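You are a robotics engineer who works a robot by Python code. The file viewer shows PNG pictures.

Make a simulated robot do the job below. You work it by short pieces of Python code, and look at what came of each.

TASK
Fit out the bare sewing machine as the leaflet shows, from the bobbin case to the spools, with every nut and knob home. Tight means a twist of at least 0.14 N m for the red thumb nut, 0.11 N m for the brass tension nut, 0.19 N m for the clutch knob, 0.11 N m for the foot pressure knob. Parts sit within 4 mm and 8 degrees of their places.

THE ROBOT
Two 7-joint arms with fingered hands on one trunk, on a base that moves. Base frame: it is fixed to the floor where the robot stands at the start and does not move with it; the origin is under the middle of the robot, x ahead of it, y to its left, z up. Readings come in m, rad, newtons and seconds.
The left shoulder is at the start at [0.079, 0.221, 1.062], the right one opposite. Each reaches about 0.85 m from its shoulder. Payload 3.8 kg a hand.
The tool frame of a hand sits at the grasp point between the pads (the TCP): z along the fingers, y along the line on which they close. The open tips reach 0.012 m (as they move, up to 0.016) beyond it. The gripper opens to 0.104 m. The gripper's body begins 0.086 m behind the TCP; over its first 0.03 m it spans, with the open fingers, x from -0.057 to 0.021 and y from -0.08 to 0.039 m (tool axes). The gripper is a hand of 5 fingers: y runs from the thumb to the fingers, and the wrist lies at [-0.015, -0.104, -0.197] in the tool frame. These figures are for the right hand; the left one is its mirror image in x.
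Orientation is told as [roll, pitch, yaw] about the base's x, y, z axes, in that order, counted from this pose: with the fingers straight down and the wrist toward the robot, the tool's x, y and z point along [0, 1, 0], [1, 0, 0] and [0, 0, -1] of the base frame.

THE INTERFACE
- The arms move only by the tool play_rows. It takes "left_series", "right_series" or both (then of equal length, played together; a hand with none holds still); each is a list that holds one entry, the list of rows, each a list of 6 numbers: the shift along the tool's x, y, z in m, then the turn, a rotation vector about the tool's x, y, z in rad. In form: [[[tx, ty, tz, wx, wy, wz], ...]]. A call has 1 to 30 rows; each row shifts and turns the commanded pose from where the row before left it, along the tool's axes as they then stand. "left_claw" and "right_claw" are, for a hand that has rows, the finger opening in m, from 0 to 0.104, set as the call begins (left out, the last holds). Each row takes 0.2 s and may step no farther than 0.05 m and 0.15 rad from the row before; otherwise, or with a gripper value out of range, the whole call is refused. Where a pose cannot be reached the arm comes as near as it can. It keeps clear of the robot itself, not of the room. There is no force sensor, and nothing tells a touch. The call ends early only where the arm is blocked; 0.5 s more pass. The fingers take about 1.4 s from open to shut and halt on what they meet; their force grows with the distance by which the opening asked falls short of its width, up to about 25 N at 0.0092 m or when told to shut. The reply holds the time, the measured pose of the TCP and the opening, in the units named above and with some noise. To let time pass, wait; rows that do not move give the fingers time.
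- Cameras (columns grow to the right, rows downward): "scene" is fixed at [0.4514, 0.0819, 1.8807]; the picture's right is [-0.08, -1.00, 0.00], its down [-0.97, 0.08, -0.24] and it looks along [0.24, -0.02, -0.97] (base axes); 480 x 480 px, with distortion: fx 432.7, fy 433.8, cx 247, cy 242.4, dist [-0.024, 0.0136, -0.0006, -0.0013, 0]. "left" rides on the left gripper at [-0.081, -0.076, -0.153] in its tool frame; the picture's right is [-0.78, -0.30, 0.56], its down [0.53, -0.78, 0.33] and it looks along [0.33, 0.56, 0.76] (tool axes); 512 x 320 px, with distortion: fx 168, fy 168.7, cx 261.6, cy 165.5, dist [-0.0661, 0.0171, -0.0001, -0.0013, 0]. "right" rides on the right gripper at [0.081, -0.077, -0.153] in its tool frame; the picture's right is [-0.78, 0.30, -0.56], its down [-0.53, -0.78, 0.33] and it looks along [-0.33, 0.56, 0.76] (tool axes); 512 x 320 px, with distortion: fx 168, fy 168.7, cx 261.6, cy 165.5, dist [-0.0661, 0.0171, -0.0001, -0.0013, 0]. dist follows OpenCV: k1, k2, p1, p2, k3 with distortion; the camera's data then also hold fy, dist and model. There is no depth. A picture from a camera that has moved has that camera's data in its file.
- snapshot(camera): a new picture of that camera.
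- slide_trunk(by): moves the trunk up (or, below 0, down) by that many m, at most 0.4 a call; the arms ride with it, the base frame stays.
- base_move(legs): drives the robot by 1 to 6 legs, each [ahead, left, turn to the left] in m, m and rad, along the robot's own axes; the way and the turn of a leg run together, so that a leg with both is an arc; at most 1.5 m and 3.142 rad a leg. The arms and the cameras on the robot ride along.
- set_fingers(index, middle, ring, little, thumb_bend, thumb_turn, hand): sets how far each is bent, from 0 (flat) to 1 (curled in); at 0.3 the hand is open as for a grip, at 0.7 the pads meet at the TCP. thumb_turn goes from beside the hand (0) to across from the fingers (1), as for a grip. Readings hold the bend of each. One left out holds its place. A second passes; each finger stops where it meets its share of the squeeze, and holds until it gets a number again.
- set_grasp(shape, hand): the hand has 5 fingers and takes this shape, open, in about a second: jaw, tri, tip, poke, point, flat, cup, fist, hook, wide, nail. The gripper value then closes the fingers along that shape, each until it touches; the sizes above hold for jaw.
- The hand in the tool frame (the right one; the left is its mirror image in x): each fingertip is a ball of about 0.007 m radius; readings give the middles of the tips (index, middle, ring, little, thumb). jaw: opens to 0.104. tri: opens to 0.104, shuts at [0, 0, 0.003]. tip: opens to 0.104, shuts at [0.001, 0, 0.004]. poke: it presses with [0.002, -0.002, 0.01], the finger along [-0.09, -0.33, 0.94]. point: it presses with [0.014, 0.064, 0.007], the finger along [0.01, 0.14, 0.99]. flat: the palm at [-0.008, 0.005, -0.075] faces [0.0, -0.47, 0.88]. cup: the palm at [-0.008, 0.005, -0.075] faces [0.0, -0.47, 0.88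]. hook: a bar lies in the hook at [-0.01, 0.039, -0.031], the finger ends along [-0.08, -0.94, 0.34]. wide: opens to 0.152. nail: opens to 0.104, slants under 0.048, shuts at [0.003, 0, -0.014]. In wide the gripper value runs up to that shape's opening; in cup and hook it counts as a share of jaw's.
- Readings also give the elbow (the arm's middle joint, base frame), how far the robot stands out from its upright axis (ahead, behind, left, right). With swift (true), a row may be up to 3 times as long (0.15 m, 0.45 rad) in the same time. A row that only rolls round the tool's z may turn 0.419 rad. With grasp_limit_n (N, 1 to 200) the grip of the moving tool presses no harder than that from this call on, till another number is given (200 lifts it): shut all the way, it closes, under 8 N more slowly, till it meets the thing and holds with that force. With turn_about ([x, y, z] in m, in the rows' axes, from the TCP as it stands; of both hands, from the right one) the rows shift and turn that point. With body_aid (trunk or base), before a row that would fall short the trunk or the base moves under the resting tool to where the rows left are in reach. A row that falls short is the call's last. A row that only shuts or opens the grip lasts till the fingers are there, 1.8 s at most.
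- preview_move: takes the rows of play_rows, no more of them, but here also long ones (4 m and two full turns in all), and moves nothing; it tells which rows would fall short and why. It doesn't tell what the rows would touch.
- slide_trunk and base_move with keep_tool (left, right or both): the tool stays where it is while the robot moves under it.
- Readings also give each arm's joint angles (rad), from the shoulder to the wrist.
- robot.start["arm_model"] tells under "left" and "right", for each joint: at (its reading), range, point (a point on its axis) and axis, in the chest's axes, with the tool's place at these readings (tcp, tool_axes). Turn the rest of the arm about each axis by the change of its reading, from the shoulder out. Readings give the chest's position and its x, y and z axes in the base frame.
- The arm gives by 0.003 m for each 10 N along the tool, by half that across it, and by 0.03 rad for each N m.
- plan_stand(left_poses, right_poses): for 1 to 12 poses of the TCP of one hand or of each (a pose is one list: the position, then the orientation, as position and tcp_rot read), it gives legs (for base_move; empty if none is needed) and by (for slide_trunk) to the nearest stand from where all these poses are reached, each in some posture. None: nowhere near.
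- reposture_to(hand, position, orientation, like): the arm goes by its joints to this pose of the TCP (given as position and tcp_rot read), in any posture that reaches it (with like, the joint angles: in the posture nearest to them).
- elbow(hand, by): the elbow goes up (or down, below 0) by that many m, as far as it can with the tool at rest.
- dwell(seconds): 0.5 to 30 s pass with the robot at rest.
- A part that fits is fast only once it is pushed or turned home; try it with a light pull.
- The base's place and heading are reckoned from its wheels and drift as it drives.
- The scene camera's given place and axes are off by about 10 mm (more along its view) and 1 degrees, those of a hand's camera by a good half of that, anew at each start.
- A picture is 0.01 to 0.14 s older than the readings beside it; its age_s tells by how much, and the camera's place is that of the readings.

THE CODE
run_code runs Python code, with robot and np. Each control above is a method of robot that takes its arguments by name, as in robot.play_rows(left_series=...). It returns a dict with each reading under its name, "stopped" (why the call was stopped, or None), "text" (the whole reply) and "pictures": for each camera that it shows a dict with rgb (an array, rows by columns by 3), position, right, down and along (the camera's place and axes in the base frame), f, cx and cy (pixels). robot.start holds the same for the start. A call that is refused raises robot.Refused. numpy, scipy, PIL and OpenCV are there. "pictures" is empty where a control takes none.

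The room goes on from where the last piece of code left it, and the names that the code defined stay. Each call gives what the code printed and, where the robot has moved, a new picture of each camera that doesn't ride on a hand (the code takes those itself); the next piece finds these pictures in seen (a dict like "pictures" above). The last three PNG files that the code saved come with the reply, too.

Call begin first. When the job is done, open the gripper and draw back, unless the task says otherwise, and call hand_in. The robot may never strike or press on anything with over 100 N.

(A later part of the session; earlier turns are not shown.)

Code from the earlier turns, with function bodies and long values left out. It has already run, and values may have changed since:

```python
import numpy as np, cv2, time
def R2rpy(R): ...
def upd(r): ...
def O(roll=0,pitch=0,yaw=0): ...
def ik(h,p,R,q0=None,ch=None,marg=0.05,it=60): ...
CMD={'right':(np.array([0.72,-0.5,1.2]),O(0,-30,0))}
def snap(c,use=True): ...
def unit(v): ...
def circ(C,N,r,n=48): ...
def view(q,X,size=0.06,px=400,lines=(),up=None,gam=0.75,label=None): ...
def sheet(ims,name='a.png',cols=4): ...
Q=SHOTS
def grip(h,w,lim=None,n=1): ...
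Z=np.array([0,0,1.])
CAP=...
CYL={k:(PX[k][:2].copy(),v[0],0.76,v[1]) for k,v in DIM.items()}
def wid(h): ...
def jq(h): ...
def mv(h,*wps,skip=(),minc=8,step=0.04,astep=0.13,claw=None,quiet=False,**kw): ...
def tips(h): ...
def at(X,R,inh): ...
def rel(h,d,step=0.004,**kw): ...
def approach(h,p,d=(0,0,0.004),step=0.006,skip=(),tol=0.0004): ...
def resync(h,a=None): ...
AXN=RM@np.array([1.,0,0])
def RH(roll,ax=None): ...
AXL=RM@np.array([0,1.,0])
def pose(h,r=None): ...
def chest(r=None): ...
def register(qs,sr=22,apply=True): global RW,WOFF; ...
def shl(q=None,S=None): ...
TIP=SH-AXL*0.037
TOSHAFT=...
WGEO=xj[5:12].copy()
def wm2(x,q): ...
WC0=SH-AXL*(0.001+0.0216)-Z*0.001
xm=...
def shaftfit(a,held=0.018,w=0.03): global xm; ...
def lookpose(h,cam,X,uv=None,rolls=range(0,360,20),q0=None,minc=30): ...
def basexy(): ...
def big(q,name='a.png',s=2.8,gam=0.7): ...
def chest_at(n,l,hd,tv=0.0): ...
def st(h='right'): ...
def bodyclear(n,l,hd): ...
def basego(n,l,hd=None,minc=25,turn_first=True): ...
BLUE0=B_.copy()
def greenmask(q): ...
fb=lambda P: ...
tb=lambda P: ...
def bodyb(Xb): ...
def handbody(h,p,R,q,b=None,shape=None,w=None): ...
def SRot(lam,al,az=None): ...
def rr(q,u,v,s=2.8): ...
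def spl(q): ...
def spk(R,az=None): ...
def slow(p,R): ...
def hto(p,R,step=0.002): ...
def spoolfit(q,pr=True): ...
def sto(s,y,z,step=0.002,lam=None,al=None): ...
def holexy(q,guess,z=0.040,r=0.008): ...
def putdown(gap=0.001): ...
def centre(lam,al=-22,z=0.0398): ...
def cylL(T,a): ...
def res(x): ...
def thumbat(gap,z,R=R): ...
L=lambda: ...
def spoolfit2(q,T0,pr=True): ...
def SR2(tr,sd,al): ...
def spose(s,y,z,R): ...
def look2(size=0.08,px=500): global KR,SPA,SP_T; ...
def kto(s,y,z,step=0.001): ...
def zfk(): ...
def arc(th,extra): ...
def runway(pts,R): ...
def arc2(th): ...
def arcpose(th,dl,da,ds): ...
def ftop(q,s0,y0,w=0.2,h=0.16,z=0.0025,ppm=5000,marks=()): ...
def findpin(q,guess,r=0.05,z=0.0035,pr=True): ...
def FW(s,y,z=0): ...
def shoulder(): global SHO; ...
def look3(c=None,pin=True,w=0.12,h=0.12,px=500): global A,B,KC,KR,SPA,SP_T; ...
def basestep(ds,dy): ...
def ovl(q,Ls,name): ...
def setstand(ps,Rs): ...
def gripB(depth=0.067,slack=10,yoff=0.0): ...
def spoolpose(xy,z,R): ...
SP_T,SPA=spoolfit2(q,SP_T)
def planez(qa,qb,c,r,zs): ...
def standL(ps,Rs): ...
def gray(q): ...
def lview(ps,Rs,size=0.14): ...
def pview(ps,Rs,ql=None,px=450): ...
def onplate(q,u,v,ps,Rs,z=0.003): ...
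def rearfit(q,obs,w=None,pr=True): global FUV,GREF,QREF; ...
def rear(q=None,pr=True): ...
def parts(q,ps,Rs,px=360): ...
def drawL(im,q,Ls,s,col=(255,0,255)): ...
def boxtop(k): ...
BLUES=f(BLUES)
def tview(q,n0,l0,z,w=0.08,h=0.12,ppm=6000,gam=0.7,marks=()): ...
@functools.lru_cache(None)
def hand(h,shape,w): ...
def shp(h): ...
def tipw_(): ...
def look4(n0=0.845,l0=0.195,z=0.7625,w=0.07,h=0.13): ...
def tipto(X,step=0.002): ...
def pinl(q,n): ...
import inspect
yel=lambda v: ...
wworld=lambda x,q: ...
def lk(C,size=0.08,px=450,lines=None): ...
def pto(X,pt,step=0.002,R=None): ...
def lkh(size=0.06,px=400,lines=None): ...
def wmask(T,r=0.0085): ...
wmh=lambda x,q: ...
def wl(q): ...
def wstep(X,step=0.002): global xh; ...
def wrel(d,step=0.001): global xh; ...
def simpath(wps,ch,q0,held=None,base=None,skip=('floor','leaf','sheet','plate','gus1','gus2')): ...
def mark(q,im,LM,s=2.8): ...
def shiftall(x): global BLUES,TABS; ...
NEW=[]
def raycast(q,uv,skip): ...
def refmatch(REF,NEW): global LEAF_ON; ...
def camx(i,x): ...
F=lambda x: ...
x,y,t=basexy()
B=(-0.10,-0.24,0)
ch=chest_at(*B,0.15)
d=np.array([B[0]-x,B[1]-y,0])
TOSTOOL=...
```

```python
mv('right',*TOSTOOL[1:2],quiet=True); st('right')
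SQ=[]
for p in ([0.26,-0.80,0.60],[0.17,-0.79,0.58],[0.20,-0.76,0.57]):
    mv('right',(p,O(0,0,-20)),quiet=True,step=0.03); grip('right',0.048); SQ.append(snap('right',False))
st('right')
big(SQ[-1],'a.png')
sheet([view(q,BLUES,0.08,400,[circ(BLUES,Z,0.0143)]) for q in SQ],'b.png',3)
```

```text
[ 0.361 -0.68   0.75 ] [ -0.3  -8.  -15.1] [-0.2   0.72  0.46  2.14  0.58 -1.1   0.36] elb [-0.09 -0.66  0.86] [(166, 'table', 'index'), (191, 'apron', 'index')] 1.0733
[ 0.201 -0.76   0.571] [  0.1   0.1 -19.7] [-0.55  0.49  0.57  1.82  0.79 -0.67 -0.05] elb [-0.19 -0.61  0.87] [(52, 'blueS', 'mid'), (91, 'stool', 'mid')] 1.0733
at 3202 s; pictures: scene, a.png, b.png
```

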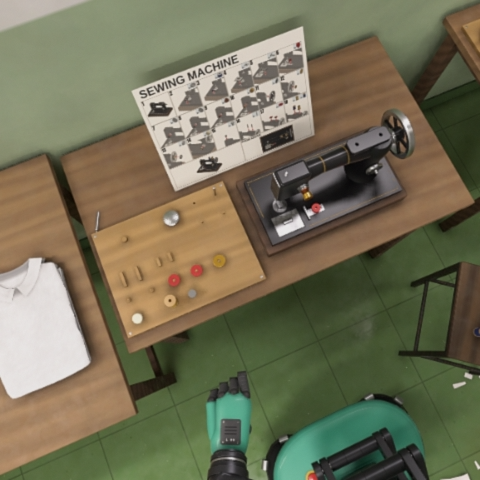

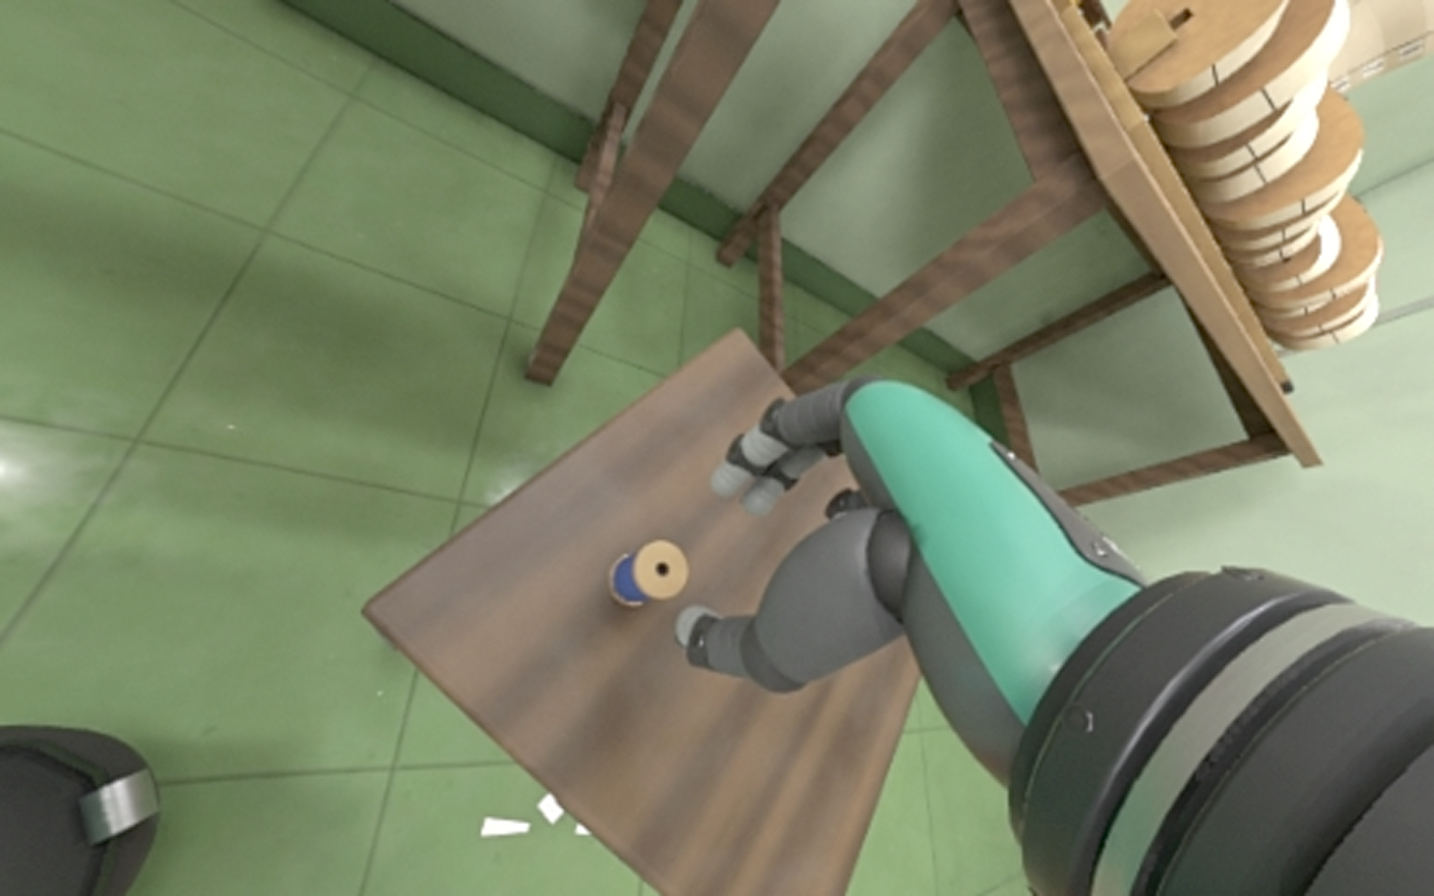

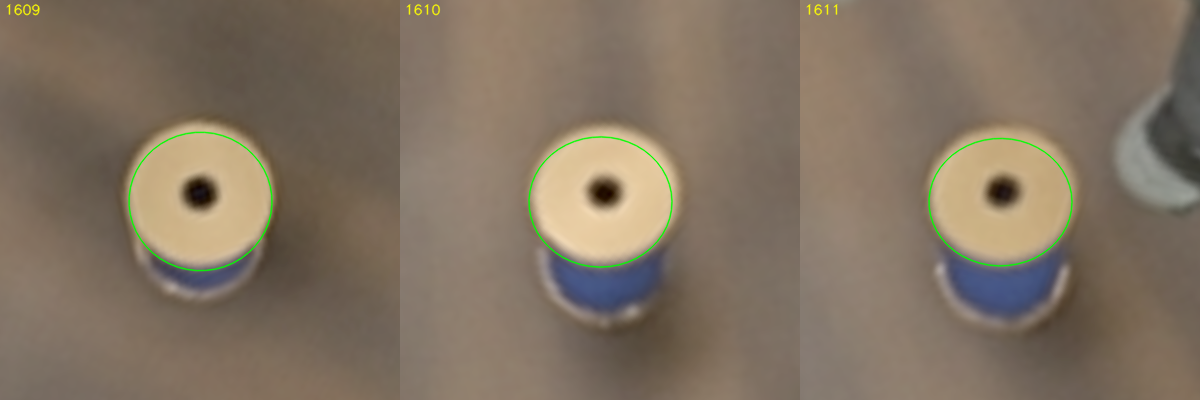

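```python
def trihole(qs,g,z):
    A=np.zeros((3,3)); b=np.zeros(3)
    for q in qs:
        X=holexy(q,np.array(g),z,0.008); d=unit(X-q['position']); M_=np.eye(3)-np.outer(d,d); A+=M_; b+=M_@q['position']
    return np.linalg.solve(A,b)
print(trihole(SQ,BLUES,0.506),[holexy(q,BLUES,0.506).round(4) for q in SQ]); print(SP_T)
Bc=holexy(SQ[-1],BLUES,0.507)
OFFS=[SQ[-1]['vp']-CMD['right'][0]]; ims=[]
TP=np.array([-0.0005,0.0,0.0035])
pto(np.r_[Bc[:2],0.522],TP,0.008); q=snap('right',False); OFFS.append(q['vp']-CMD['right'][0]); SQ.append(q); Bt=trihole(SQ,BLUES,0.506); Bc=holexy(q,BLUES,Bt[2]); print(Bt,Bc); ims.append(view(q,Bc,0.08,400))
pto(np.r_[Bc[:2],Bt[2]-0.009],TP,0.004); q=snap('right',False); OFFS.append(q['vp']-CMD['right'][0]); ims.append(view(q,Bc,0.08,400)); Bc2=holexy(q,BLUES,Bt[2]); print(q['vR'].T@(Bc2-q['vp']),tips('right')[[0,1,4]])
sheet(ims,'b.png',2)
```

```text
[ 0.2025 -0.7613  0.5081] [array([ 0.2024, -0.7618,  0.506 ]), array([ 0.2032, -0.7621,  0.506 ]), array([ 0.203 , -0.7623,  0.506 ])]
[-0.003   0.0014 -0.0006]
[ 0.2024 -0.7613  0.5082] [ 0.2022 -0.7615  0.5082]
[-0.0009  0.0014 -0.0056] [[ 0.0088  0.0308  0.0039]
 [-0.009   0.0314  0.004 ]
 [-0.0004 -0.0321  0.0032]]
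at 3205 s; pictures: scene, b.png
```

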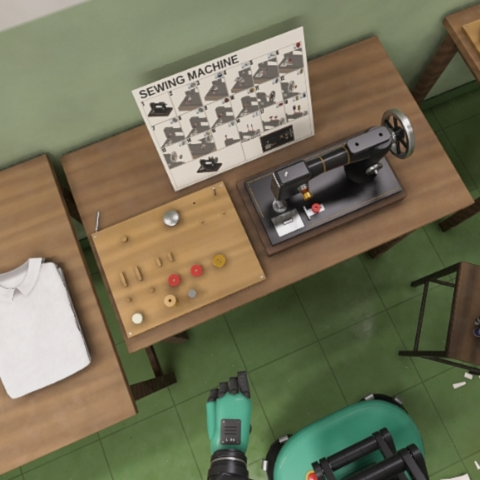

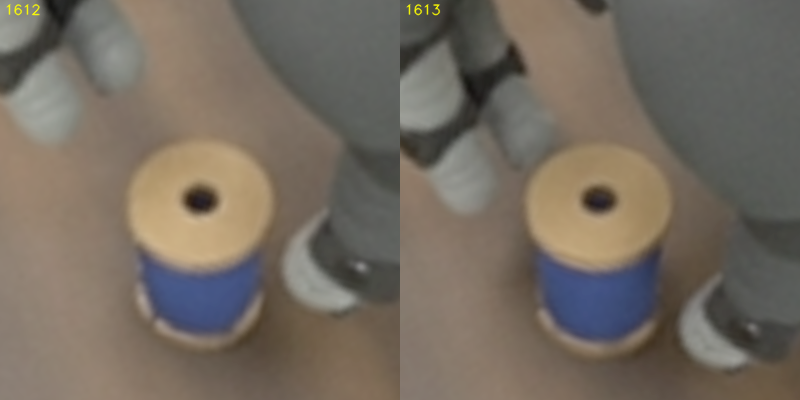

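```python
ims=[]
grip('right',0.0,8); grip('right',0.0,8,2); print(wid('right'),(tips('right')[[0,1,4]]*1e3).round(1).tolist())
def spl(T0=(0,0.001,-0.0056)):
    q=snap('right',False); T,a=spoolfit2(q,np.array(T0),pr=False); print(q['id'],'top',(T*1e3).round(1),'axis',a.round(2),wid('right'))
    ims.append(view(q,q['vp']+q['vR']@(T+a*0.01),0.08,400,[circ(q['vp']+q['vR']@T,q['vR']@a,0.0143),circ(q['vp']+q['vR']@(T+a*0.04),q['vR']@a,0.0143)])); return q,T,a
q,T_,a_=spl()
p,R=CMD['right']; hto(p+Z*0.012,R,0.004); q,T_,a_=spl(T_)
hto(p+Z*0.06,R,0.01); upd(robot.dwell(seconds=1.5)); q,T_,a_=spl(T_)
sheet(ims,'b.png',3)
```

```text
0.0184 [[9.0, 12.9, 3.8], [-8.5, 15.8, 3.4], [-0.6, -19.9, 2.3]]
1614 top [-1.4 -1.5 -5.1] axis [-0.03 -0.01  1.  ] 0.0184
1615 top [-1.5 -1.4 -5.1] axis [-0.02  0.    1.  ] 0.0184
1616 top [-1.5 -1.4 -5.1] axis [-0.01 -0.01  1.  ] 0.0184
at 3212 s; pictures: scene, b.png
```

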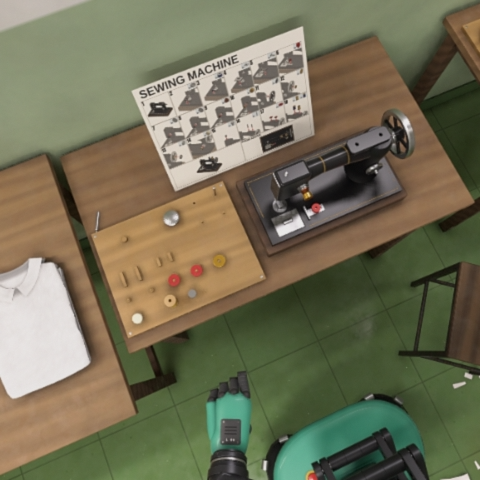

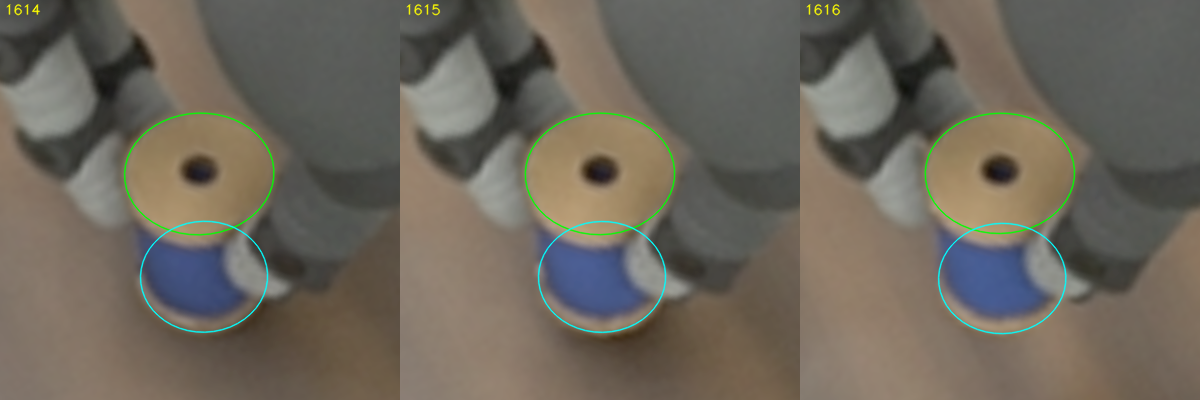

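```python
CYL.pop('blueS'); ims=[]
mv('left',([0.44,0.14,1.10],O(0,-35,-20)),quiet=True); st('left')
W=[(np.array([0.36,-0.68,0.75]),O(0,-5,-15)),(np.array([0.44,-0.50,0.93]),O(0,-10,5)),(np.array([0.38,-0.15,0.95]),O(0,-5,35))]
simpath(W,chest(),jq('right'),skip=('floor',))
mv('right',*W[:2],quiet=True,step=0.025); st('right'); q,T_,a_=spl(T_)
mv('right',W[2],quiet=True,step=0.025); st('right'); q,T_,a_=spl(T_)
print([bodyclear(-0.1+0.365*s,-0.23,0) for s in np.linspace(0,1,6)])
```

```text
[0.442 0.14  1.098] [  0.  -35.  -19.9] [ 0.46  1.16  0.5   1.98  1.47 -1.12 -0.05] elb [0.03 0.26 0.97] [(293, 'side', 'thumb'), (299, 'shirt', 'ring')] 1.0724
[ 0.36 -0.68  0.75] [ -0.  -5. -15.] e 0.0000 dq 0.05 [-0.15  0.71  0.46  2.12  0.62 -1.18  0.32] elb [-0.08 -0.66  0.86] (99, 'stool') (1000000000.0,)
[ 0.44 -0.5   0.93] [ -0. -10.   5.] e 0.0000 dq 0.09 [ 0.72  0.87 -0.14  2.19  0.79 -1.54  0.48] elb [ 0.09 -0.68  0.91] (158, 'table') (1000000000.0,)
[ 0.38 -0.15  0.95] [ 0. -5. 35.] e 0.0000 dq 0.05 [ 1.26  0.14 -0.85  1.98  0.64 -1.75  0.6 ] elb [ 0.24 -0.48  0.92] (199, 'table') (1000000000.0,)
[ 0.441 -0.497  0.929] [-0.1 -9.9  5.2] [ 0.73  0.85 -0.14  2.19  0.78 -1.56  0.47] elb [ 0.09 -0.67  0.9 ] [(195, 'table', 'mid'), (223, 'wheelM', 'little')] 1.0724
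1617 top [-1.3 -1.4 -5.1] axis [-0.01 -0.01  1.  ] 0.0195
[ 0.381 -0.149  0.949] [ 0.3 -5.  34.8] [ 1.32  0.19 -0.9   1.98  0.7  -1.7   0.66] elb [ 0.24 -0.49  0.94] [(243, 'table', 'ring'), (255, 'board', 'ring')] 1.0724
1618 top [-1.  -1.3 -5.1] axis [-0.02 -0.01  1.  ] 0.0195
[(147, 'stool'), (113, 'stool'), (100, 'stool'), (113, 'stool'), (98, 'head:right'), (54, 'pillar:right')]
at 3222 s; pictures: scene
```

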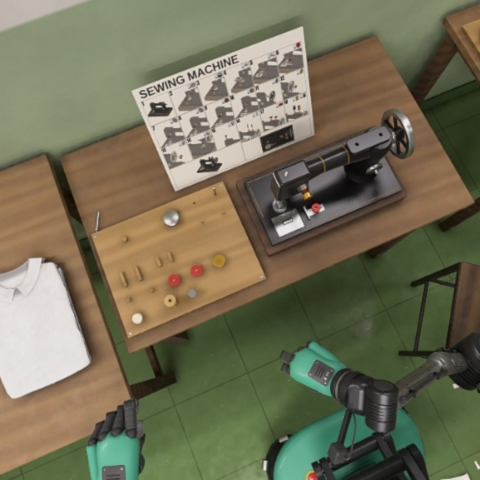

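```python
upd(robot.elbow(hand='right',by=0.09)); st('right'); CMD['right']=pose('right')
basego(0.268,-0.229,0,minc=40)
x=register([snap('left',False),snap('right',False)])
for h in CMD: print(h,resync(h),Q[-1]['nm'],Q[-1].get('dx')); st(h)
q=snap('right'); big(q,'a.png'); ims=[view(q,BLUE0-Z*0.04,0.05,400,[circ(BLUE0-Z*0.0407,Z,0.0143)])]; sheet(ims,'b.png',1)
```

```text
[ 0.382 -0.149  0.949] [ 0.3 -5.2 34.8] [ 1.62  0.37 -1.18  1.98  0.95 -1.47  0.87] elb [ 0.26 -0.54  1.02] [(243, 'table', 'ring'), (254, 'board', 'ring')] 1.0729
base clr (37, 'wheelM:right')
Traceback (most recent call last):
  File "code728", line 2, in <module>
    basego(0.268,-0.229,0,minc=40)
    ~~~~~~^^^^^^^^^^^^^^^^^^^^^^^^
  File "code367", line 16, in basego
    c=min(bodyclear(*s) for s in S); print('base clr',c); assert c[0]>=minc
                                                                 ^^^^^^^^^^
AssertionError
at 3223 s; pictures: scene
```

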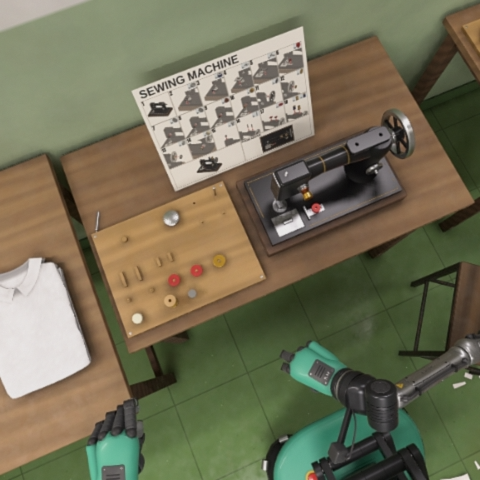

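```python
mv('right',([0.30,-0.16,0.92],O(0,0,35)),quiet=True,step=0.02); st('right')
print(bodyclear(0.268,-0.229,0))
basego(0.268,-0.229,0,minc=45)
x=register([snap('left',False),snap('right',False)])
for h in CMD: print(h,resync(h),Q[-1]['nm'],Q[-1].get('dx')); st(h)
q=snap('right'); big(q,'a.png'); ims=[view(q,BLUE0-Z*0.04,0.05,400,[circ(BLUE0-Z*0.0407,Z,0.0143)])]; sheet(ims,'b.png',1)
```

```text
[ 0.298 -0.16   0.921] [-0.2  0.1 34.9] [ 1.6   0.38 -1.22  2.2   0.97 -1.61  1.05] elb [ 0.25 -0.54  1.01] [(280, 'table', 'ring'), (298, 'board', 'little')] 1.0724
(33, 'wheelM:right')
base clr (33, 'wheelM:right')
Traceback (most recent call last):
  File "code729", line 3, in <module>
    basego(0.268,-0.229,0,minc=45)
    ~~~~~~^^^^^^^^^^^^^^^^^^^^^^^^
  File "code367", line 16, in basego
    c=min(bodyclear(*s) for s in S); print('base clr',c); assert c[0]>=minc
                                                                 ^^^^^^^^^^
AssertionError
at 3224 s; pictures: scene
```

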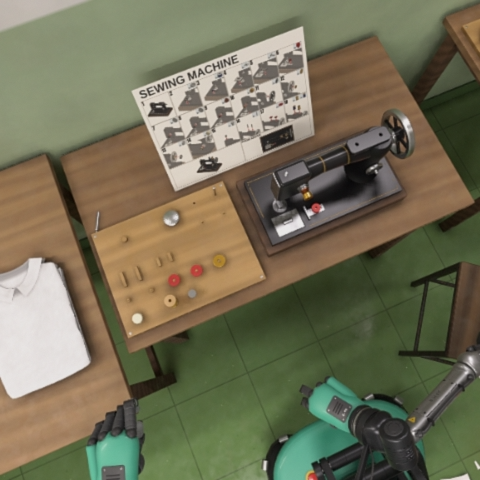

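```python
basego(0.205,-0.229,0,minc=45)
x=register([snap('left',False),snap('right',False)])
for h in CMD: print(h,resync(h),Q[-1]['nm'],Q[-1].get('dx')); st(h)
W=[(np.array([0.6555,-0.144,0.87]),O(0,0,20)),(np.array([0.6555,-0.144,0.812]),O(0,0,20))]
simpath(W,chest(),jq('right'),skip=('floor',))
mv('right',W[0],step=0.02); st('right')
q=snap('right'); big(q,'a.png'); ims=[view(q,BLUE0-Z*0.04,0.07,400,[circ(BLUE0-Z*0.0407,Z,0.0143)])]; q,T_,a_=spl(T_); sheet(ims,'b.png',2)
```

```text
base clr (88, 'wheelM:right')
None [-0.102 -0.234 -0.001]
None [ 0.204 -0.231 -0.011]
reg [0.51 5.58 9.33] n [134, 72] med px 0.04 nuis [-0.2  0.4 -0.4  0.  -0.4 -0.1  0.2 -0.4  0.6 -0.  -0.5 -0.5]
right (array([-0.4,  0. ,  0.5]), array([-0.0002,  0.0005,  0.0005])) 73 [ 0.0002 -0.0004  0.0005 -0.0001 -0.0008 -0.0005]
[ 0.603 -0.156  0.921] [-0.3  0.2 35.3] [ 1.6   0.38 -1.22  2.19  0.98 -1.61  1.04] elb [ 0.56 -0.54  1.01] [(91, 'wheelM', 'arm'), (102, 'pillar', 'arm')] 1.0738
left (array([ 0. ,  0.1, -0.6]), array([-0.0002,  0.0005, -0.0008])) 134 [-0.0003  0.0004 -0.0003  0.0001 -0.0003  0.0001]
[0.744 0.147 1.099] [  0.1 -35.  -19.6] [ 0.46  1.16  0.5   1.98  1.47 -1.12 -0.05] elb [0.33 0.26 0.97] [(125, 'side', 'arm'), (206, 'shirt', 'arm')] 1.0738
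[ 0.656 -0.144  0.87 ] [ 0.  0. 20.] e 0.0000 dq 0.04 [ 1.55  0.31 -1.34  2.02  0.78 -1.61  1.22] elb [ 0.56 -0.52  1.  ] (76, 'bed') (1000000000.0,)
[ 0.656 -0.144  0.812] [ 0.  0. 20.] e 0.0000 dq 0.04 [ 1.47  0.33 -1.44  2.    0.66 -1.51  1.25] elb [ 0.55 -0.52  0.97] (27, 'board') (1000000000.0,)
mv right (76.0, 'washer', 'index') (208.9, 'cam', 'cam')
[ 0.657 -0.144  0.869] [-0.2  0.1 20. ] [ 1.54  0.3  -1.34  2.02  0.77 -1.61  1.22] elb [ 0.56 -0.51  0.99] [(76, 'bed', 'little'), (78, 'washer', 'index')] 1.0729
1624 top [-1.1 -1.4 -5.1] axis [-0.02 -0.01  1.  ] 0.0195
at 3229 s; pictures: scene, a.png, b.png
```

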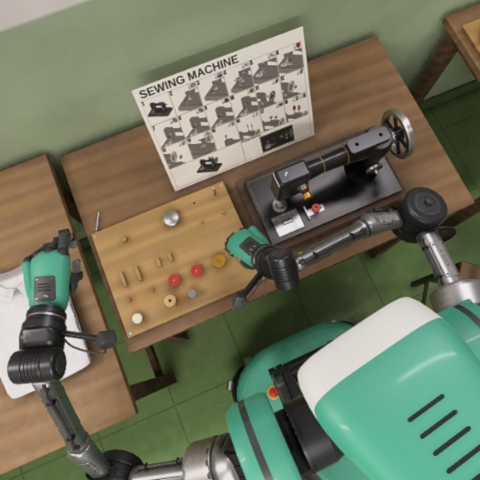

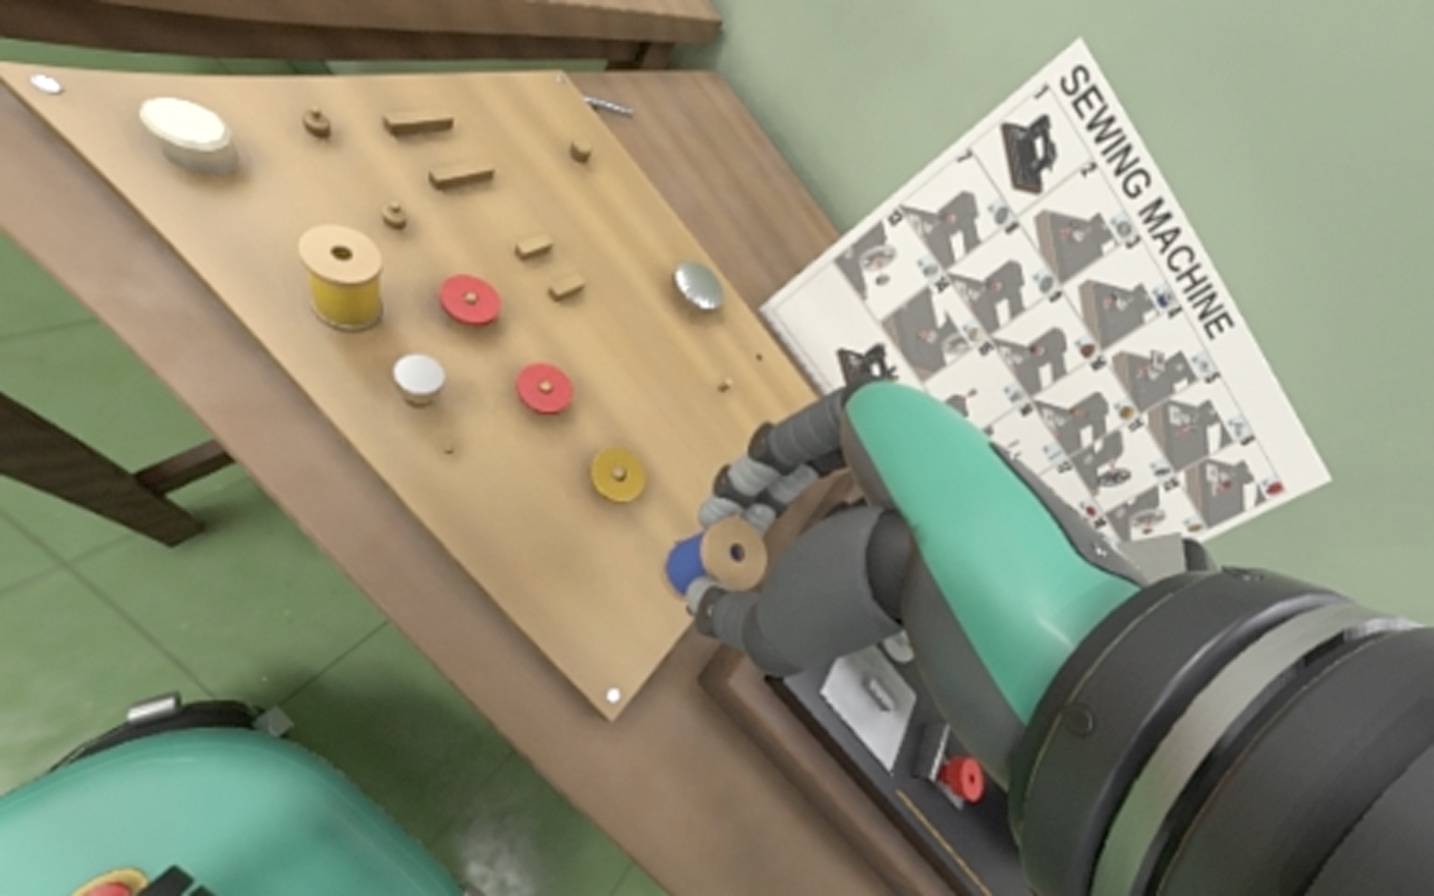

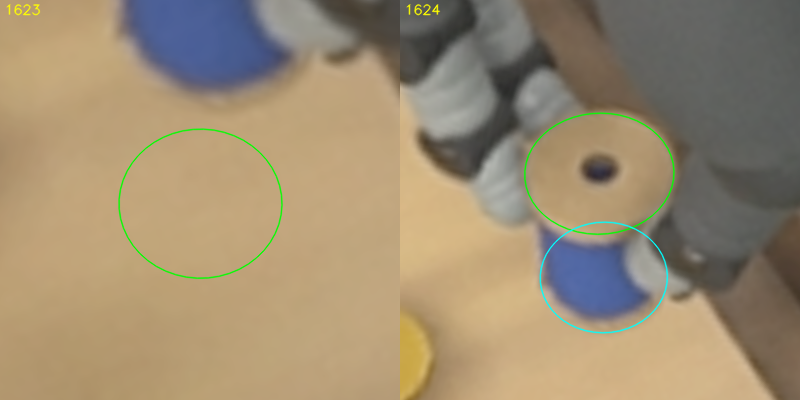

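```python
im1=tview(NEW[2],0.745,-0.04,0.774,0.32,0.32,2500); im2=tview(NEW[3],0.745,-0.04,0.774,0.32,0.32,2500)
sheet([im1,im2],'a.png',2)
```

```text
at 3229 s; pictures: a.png
```

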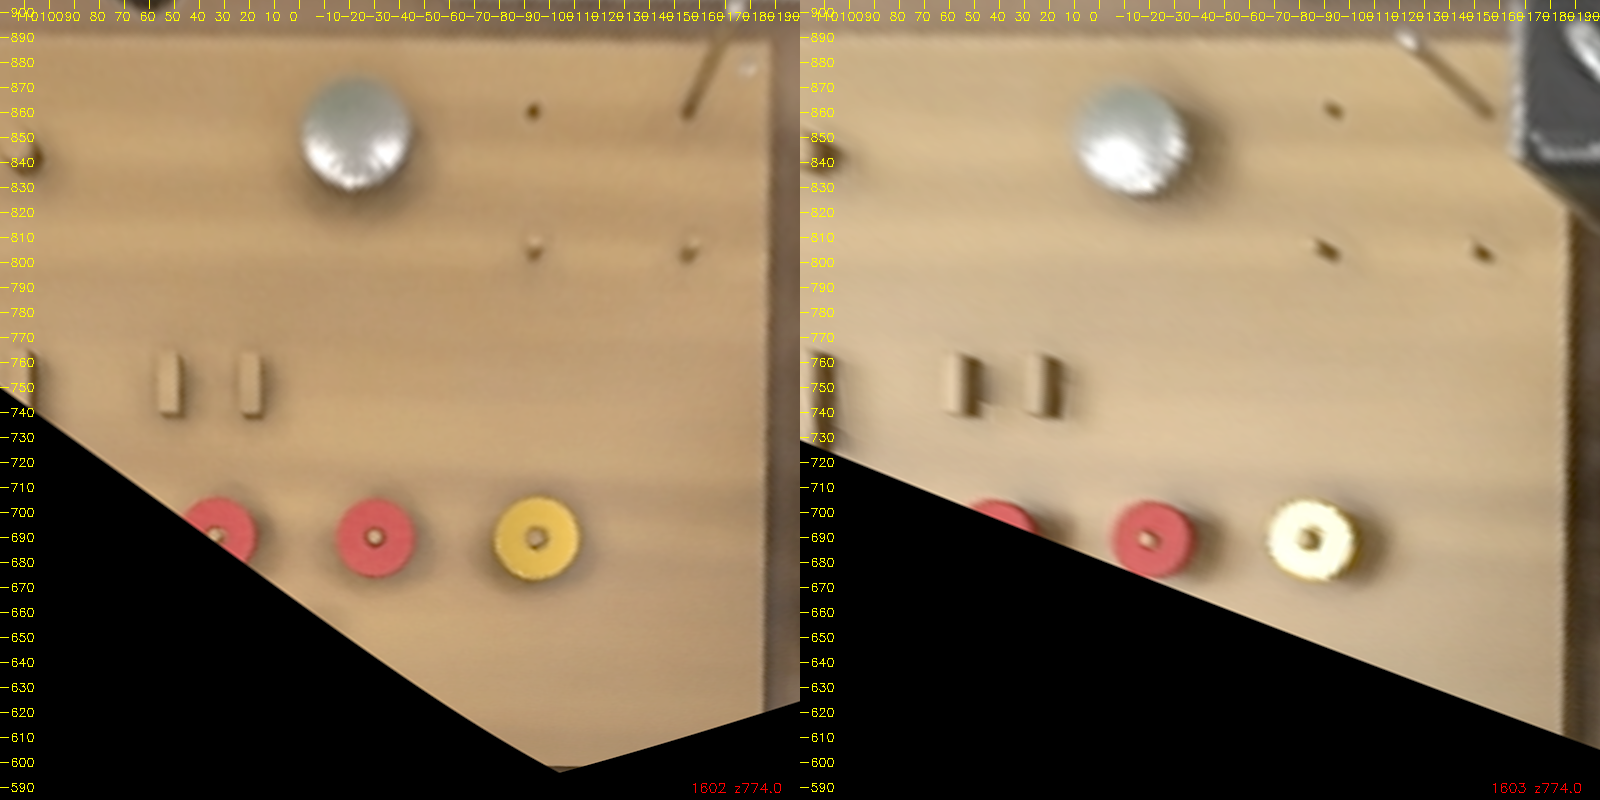

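```python
ims=[]; BL=np.array([0.778,-0.126,0.774]); bot=T_+np.array([0,0,0.040]); Rb=O(0,0,20)
W=[(at(BL+Z*0.05,Rb,bot),Rb),(at(BL,Rb,bot),Rb)]
simpath(W,chest(),jq('right'),skip=('floor',)); print(CAP['tnut'])
mv('right',W[0],step=0.02,minc=20); st('right')
approach('right',at(BL+Z*0.003,Rb,bot),d=(0,0,0.006)); q,T_,a_=spl(T_)
rel('right',[0,0,-0.002],step=0.001); a=snap('right'); print((a['vp']+a['vR']@bot).round(4),(a['vp']-CMD['right'][0]).round(4))
rel('right',[0,0,-0.0015],step=0.001); a=snap('right'); print((a['vp']+a['vR']@bot).round(4),(a['vp']-CMD['right'][0]).round(4)); q,T_,a_=spl(T_)
sheet(ims,'b.png',2)
```

```text
[ 0.779 -0.124  0.859] [ 0.  0. 20.] e 0.0000 dq 0.08 [ 1.58  0.18 -1.32  1.52  0.81 -1.37  0.94] elb [ 0.57 -0.48  1.  ] (52, 'pin2') (1000000000.0,)
[ 0.779 -0.124  0.809] [ 0.  0. 20.] e 0.0000 dq 0.03 [ 1.51  0.19 -1.38  1.5   0.74 -1.29  0.97] elb [ 0.56 -0.48  0.98] (22, 'peg1') (1000000000.0,)
([np.float64(0.7080012407131346), np.float64(-0.3365317467196129), np.float64(0.9289)], [np.float64(0.737), np.float64(-0.3368), np.float64(0.9289)], 0.0105)
mv right (56.6, 'pin2', 'mid') (206.8, 'cam', 'cam')
[ 0.78  -0.124  0.858] [-0.2  0.1 20.2] [ 1.57  0.18 -1.31  1.52  0.8  -1.38  0.94] elb [ 0.57 -0.48  1.  ] [(52, 'pin2', 'ring'), (65, 'head', 'arm')] 1.0729
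settle err mm [-0.03  0.12 -0.18] nm 81 it 0
1628 top [-1.  -1.4 -5.1] axis [-0.03  0.    1.  ] 0.0195
[ 0.7788 -0.126   0.7749] [ 0.0005  0.0002 -0.0007]
[ 0.7789 -0.126   0.7736] [ 0.0006  0.0002 -0.0005]
1631 top [-1.  -1.5 -5.1] axis [-0.03  0.    1.  ] 0.0195
at 3235 s; pictures: scene, b.png
```

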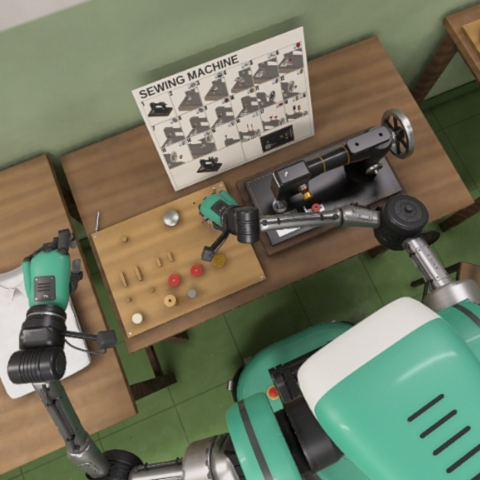

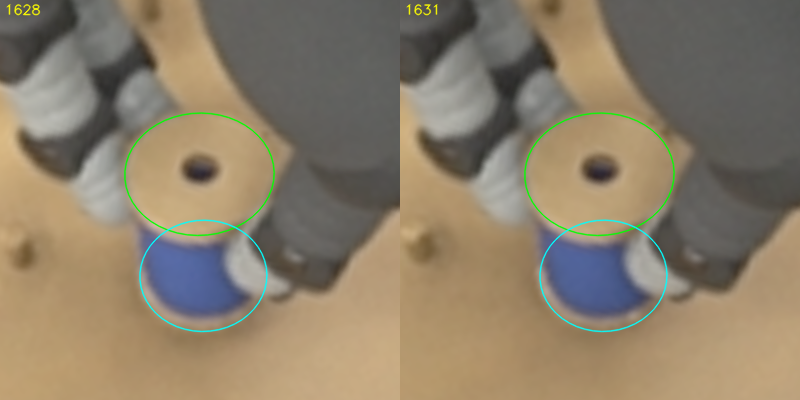

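```python
ims=[]
rel('right',[0,0,-0.0007],step=0.001); grip('right',0.026,200); grip('right',0.046)
rel('right',[0,0,0.05],step=0.01); q=snap('right'); BLUEB=holexy(q,BL+Z*0.0405,0.8145); print(BLUEB); CYL['blue']=(BLUEB[:2].copy(),0.0145,0.774,0.815)
ims.append(view(q,BLUEB,0.08,400,[circ(BLUEB,Z,0.0143),circ(BLUEB-Z*0.04,Z,0.0143)])); sheet(ims,'b.png',1)
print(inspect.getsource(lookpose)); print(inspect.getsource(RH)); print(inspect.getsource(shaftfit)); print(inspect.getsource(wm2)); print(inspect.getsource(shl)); print(xm,WC0,WGEO,AXL,AXN); print([(p.round(3),np.degrees(R2rpy(R)).round(0)) for p,R in TOSHAFT]); print({k:v for k,v in CAP.items() if k in('shaft','shaft2','collar','wheelM','dial')})
```

```text
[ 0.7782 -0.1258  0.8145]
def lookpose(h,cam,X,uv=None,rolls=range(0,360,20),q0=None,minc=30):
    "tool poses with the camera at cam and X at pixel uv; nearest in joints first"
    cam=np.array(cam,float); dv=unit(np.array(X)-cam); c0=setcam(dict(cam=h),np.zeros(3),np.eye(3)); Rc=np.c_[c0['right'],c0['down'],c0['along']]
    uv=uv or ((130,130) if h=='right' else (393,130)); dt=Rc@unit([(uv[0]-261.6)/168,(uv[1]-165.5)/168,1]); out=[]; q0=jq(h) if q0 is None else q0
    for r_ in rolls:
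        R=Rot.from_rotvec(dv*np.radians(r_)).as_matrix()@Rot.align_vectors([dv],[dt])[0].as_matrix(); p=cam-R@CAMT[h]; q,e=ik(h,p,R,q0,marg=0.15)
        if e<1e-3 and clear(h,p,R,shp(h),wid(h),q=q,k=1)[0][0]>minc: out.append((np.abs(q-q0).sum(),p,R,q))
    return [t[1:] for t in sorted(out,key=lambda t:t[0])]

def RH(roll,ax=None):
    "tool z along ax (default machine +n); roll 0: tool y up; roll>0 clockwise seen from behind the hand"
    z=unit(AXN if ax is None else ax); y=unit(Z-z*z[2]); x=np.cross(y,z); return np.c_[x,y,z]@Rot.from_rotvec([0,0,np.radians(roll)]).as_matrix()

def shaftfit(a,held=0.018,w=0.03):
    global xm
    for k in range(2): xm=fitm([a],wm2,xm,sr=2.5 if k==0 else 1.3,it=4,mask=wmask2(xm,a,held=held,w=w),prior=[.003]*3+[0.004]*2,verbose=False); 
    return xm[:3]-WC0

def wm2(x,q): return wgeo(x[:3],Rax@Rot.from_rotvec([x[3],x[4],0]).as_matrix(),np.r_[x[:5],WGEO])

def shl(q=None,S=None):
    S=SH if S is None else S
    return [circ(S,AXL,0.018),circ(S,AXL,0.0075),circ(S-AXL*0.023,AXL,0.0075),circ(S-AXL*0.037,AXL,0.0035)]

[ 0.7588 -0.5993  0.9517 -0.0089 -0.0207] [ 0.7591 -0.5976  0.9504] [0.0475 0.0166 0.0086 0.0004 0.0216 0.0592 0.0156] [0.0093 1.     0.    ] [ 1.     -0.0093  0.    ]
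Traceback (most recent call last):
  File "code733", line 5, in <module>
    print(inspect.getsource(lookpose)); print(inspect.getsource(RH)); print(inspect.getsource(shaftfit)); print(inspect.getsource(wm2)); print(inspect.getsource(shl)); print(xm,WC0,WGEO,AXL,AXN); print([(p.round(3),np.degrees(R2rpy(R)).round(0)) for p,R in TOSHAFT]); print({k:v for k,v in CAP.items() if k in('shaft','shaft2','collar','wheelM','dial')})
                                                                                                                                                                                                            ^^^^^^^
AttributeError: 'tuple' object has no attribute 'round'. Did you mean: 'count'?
at 3240 s; pictures: scene, b.png
```

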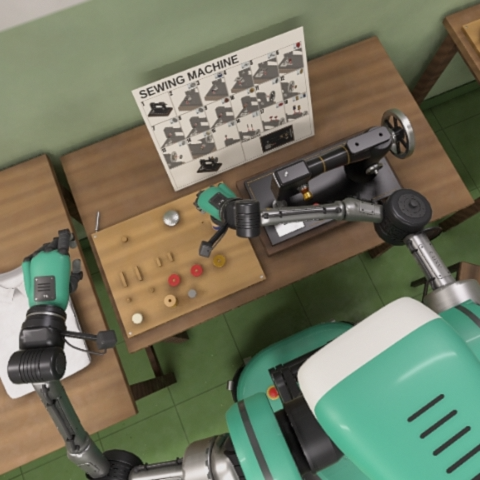

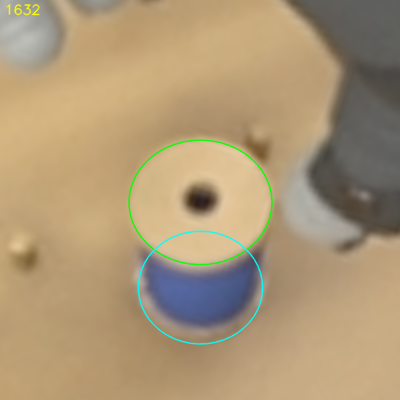

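```python
print([(np.round(p,3),np.degrees(R2rpy(R)).round(0)) for p,R in TOSHAFT]); print({k:(np.round(v[0],3),np.round(v[1],3),v[2]) for k,v in CAP.items() if k in('shaft','shaft2','collar','wheelM','dial')})
old=[q for q in Q if q.get('cam')=='right' and 'vp' in q and np.linalg.norm(q['vp']-TIP)<0.03 and q['id']>700]
print([(q['id'],(np.array([(q['vp']-TIP)@AXN,(q['vp']-TIP)@AXL,(q['vp']-TIP)[2]])*1e3).round(1).tolist()) for q in old][-16:])
sheet([view(q,TIP,0.07,400) for q in old[-8:]],'a.png',4); big(old[-6],'b.png')
```

```text
[(array([ 0.68, -0.1 ,  0.98]), array([24., -6., 14.])), (array([ 0.7 , -0.14,  1.08]), array([40., -6.,  8.])), (array([ 0.74, -0.33,  1.12]), array([ 90., -15.,  -1.])), (array([ 0.758, -0.656,  1.12 ]), array([ 90., -15.,  -1.])), (array([ 0.758, -0.646,  0.951]), array([ 90., -15.,  -1.]))]
{'shaft': (array([ 0.759, -0.575,  0.951]), array([ 0.759, -0.598,  0.951]), 0.0078), 'dial': (array([ 0.712, -0.531,  0.881]), array([ 0.73 , -0.531,  0.881]), 0.004), 'shaft2': (array([ 0.759, -0.575,  0.951]), array([ 0.759, -0.612,  0.951]), 0.0036), 'collar': (array([ 0.759, -0.568,  0.951]), array([ 0.759, -0.575,  0.951]), 0.0182), 'wheelM': (array([ 0.759, -0.581,  0.951]), array([ 0.759, -0.598,  0.951]), 0.0595)}
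[(714, [-0.9, -3.8, 2.1]), (715, [-1.0, -1.6, 2.4]), (716, [-0.7, -0.3, 1.9]), (717, [-0.4, 0.4, 1.8]), (718, [-0.4, 0.4, 1.8]), (720, [-0.6, -0.6, 1.9]), (721, [-0.5, -0.6, 1.9]), (722, [-1.2, -10.7, 2.3]), (724, [-0.9, -10.5, 2.3]), (731, [-2.3, -5.6, -0.8]), (732, [-2.4, -5.6, -0.8]), (734, [-1.6, -3.0, -0.4]), (736, [-2.0, -1.9, -0.8]), (738, [-2.6, -0.8, -1.2]), (740, [-2.0, -0.6, -1.5]), (742, [-1.7, -1.4, -2.1])]
at 3240 s; pictures: a.png, b.png
```

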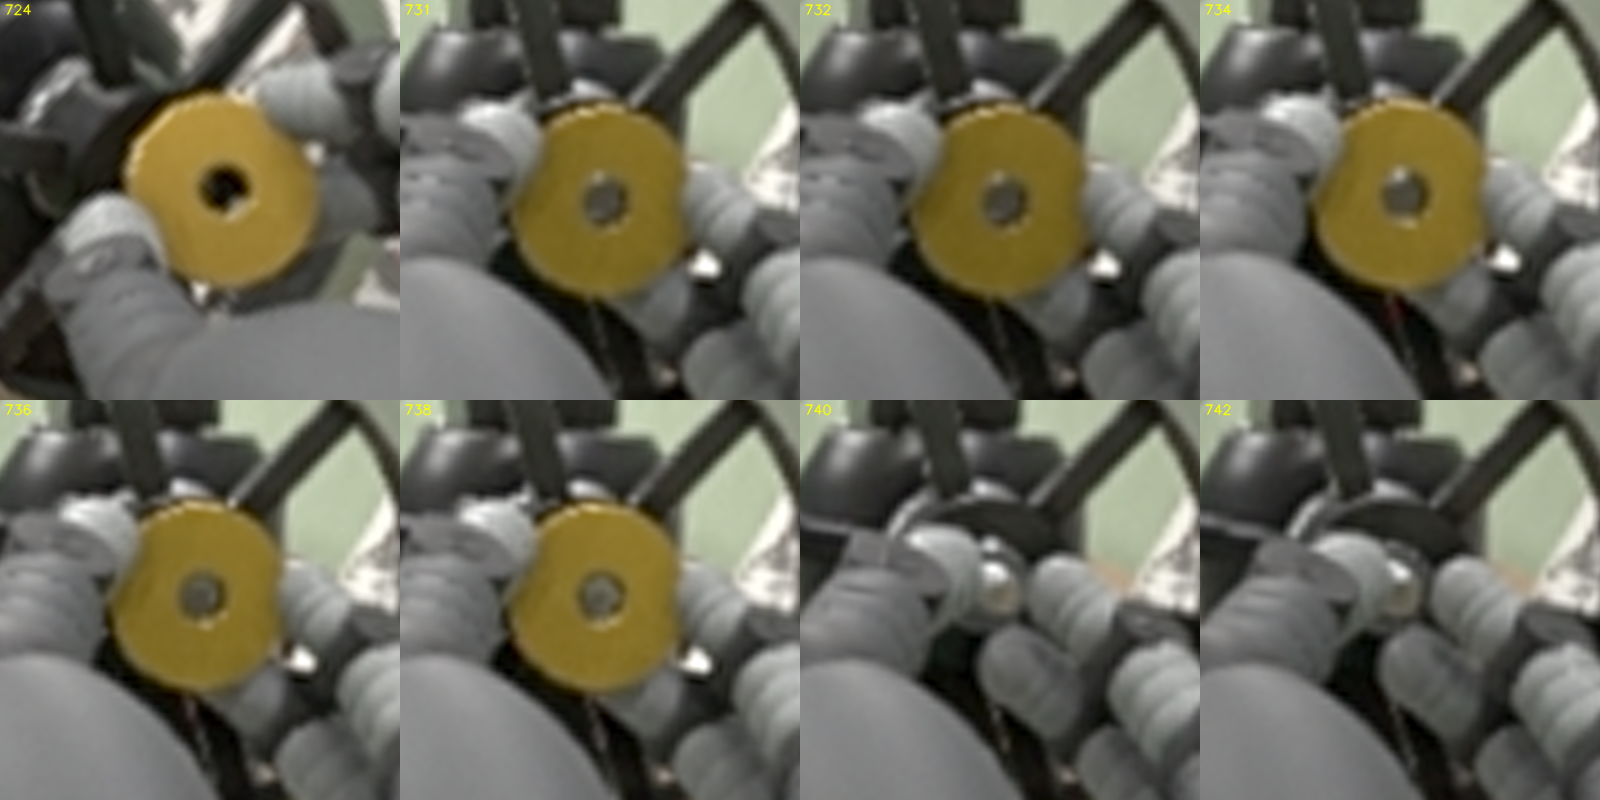

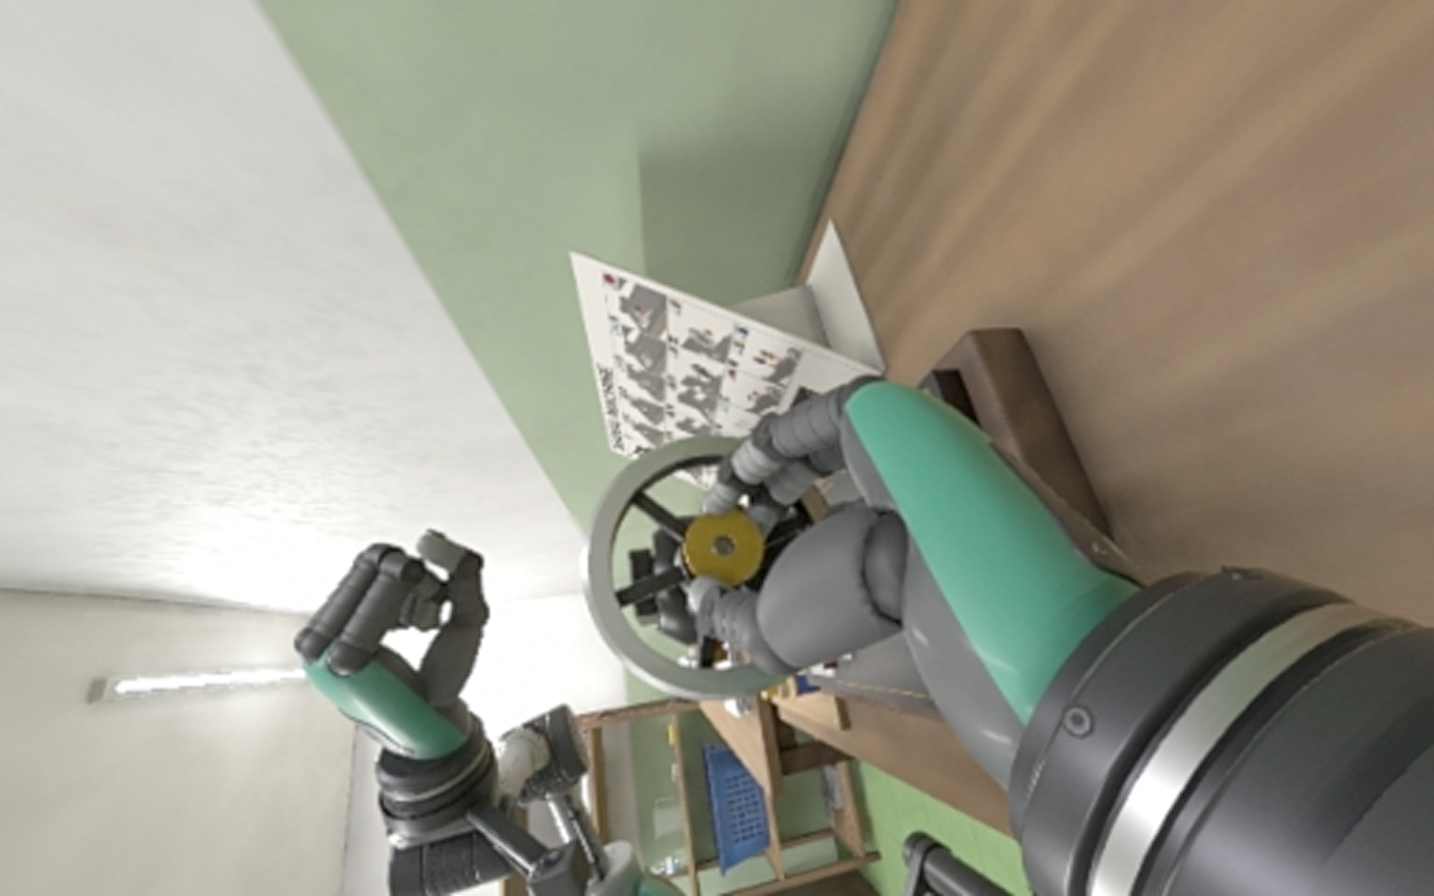

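```python
ol=[q for q in Q if 700<q['id']<745]
print([(q['id'],q['cam'],q['nm'] if 'nm' in q else None,((q['position']-TIP)*1e3).round(0).tolist()) for q in ol if q['cam']=='left'])
L_=[q for q in ol if q['cam']=='left']
sheet([view(q,TIP,0.06,320,gam=0.6) for q in L_[-10:]],'a.png',5)
R_=[q for q in ol if q['cam']=='right' and q['id']<725]
sheet([view(q,TIP,0.05,320,gam=0.6) for q in R_[-10:]],'b.png',5)
R_=[q for q in Q if q['cam']=='right' and 640<q['id']<700 and np.linalg.norm(q['vp']-TIP)<0.12]; print([q['id'] for q in R_])
```

```text
[(723, 'left', 31, [-128.0, 126.0, 96.0]), (725, 'left', 31, [-128.0, 126.0, 96.0]), (727, 'left', 11, [-127.0, 126.0, 96.0]), (730, 'left', 11, [-127.0, 126.0, 96.0]), (733, 'left', 11, [-128.0, 126.0, 96.0]), (735, 'left', 11, [-127.0, 126.0, 96.0]), (737, 'left', 11, [-127.0, 126.0, 96.0]), (739, 'left', 11, [-127.0, 126.0, 96.0]), (741, 'left', 11, [-127.0, 125.0, 96.0]), (743, 'left', 11, [-127.0, 125.0, 96.0])]
[643, 644, 646, 648, 649, 651, 653, 655, 657, 659, 661, 663, 665, 667, 669, 671, 673, 675, 677, 679, 681, 683, 685, 686]
at 3240 s; pictures: a.png, b.png
```

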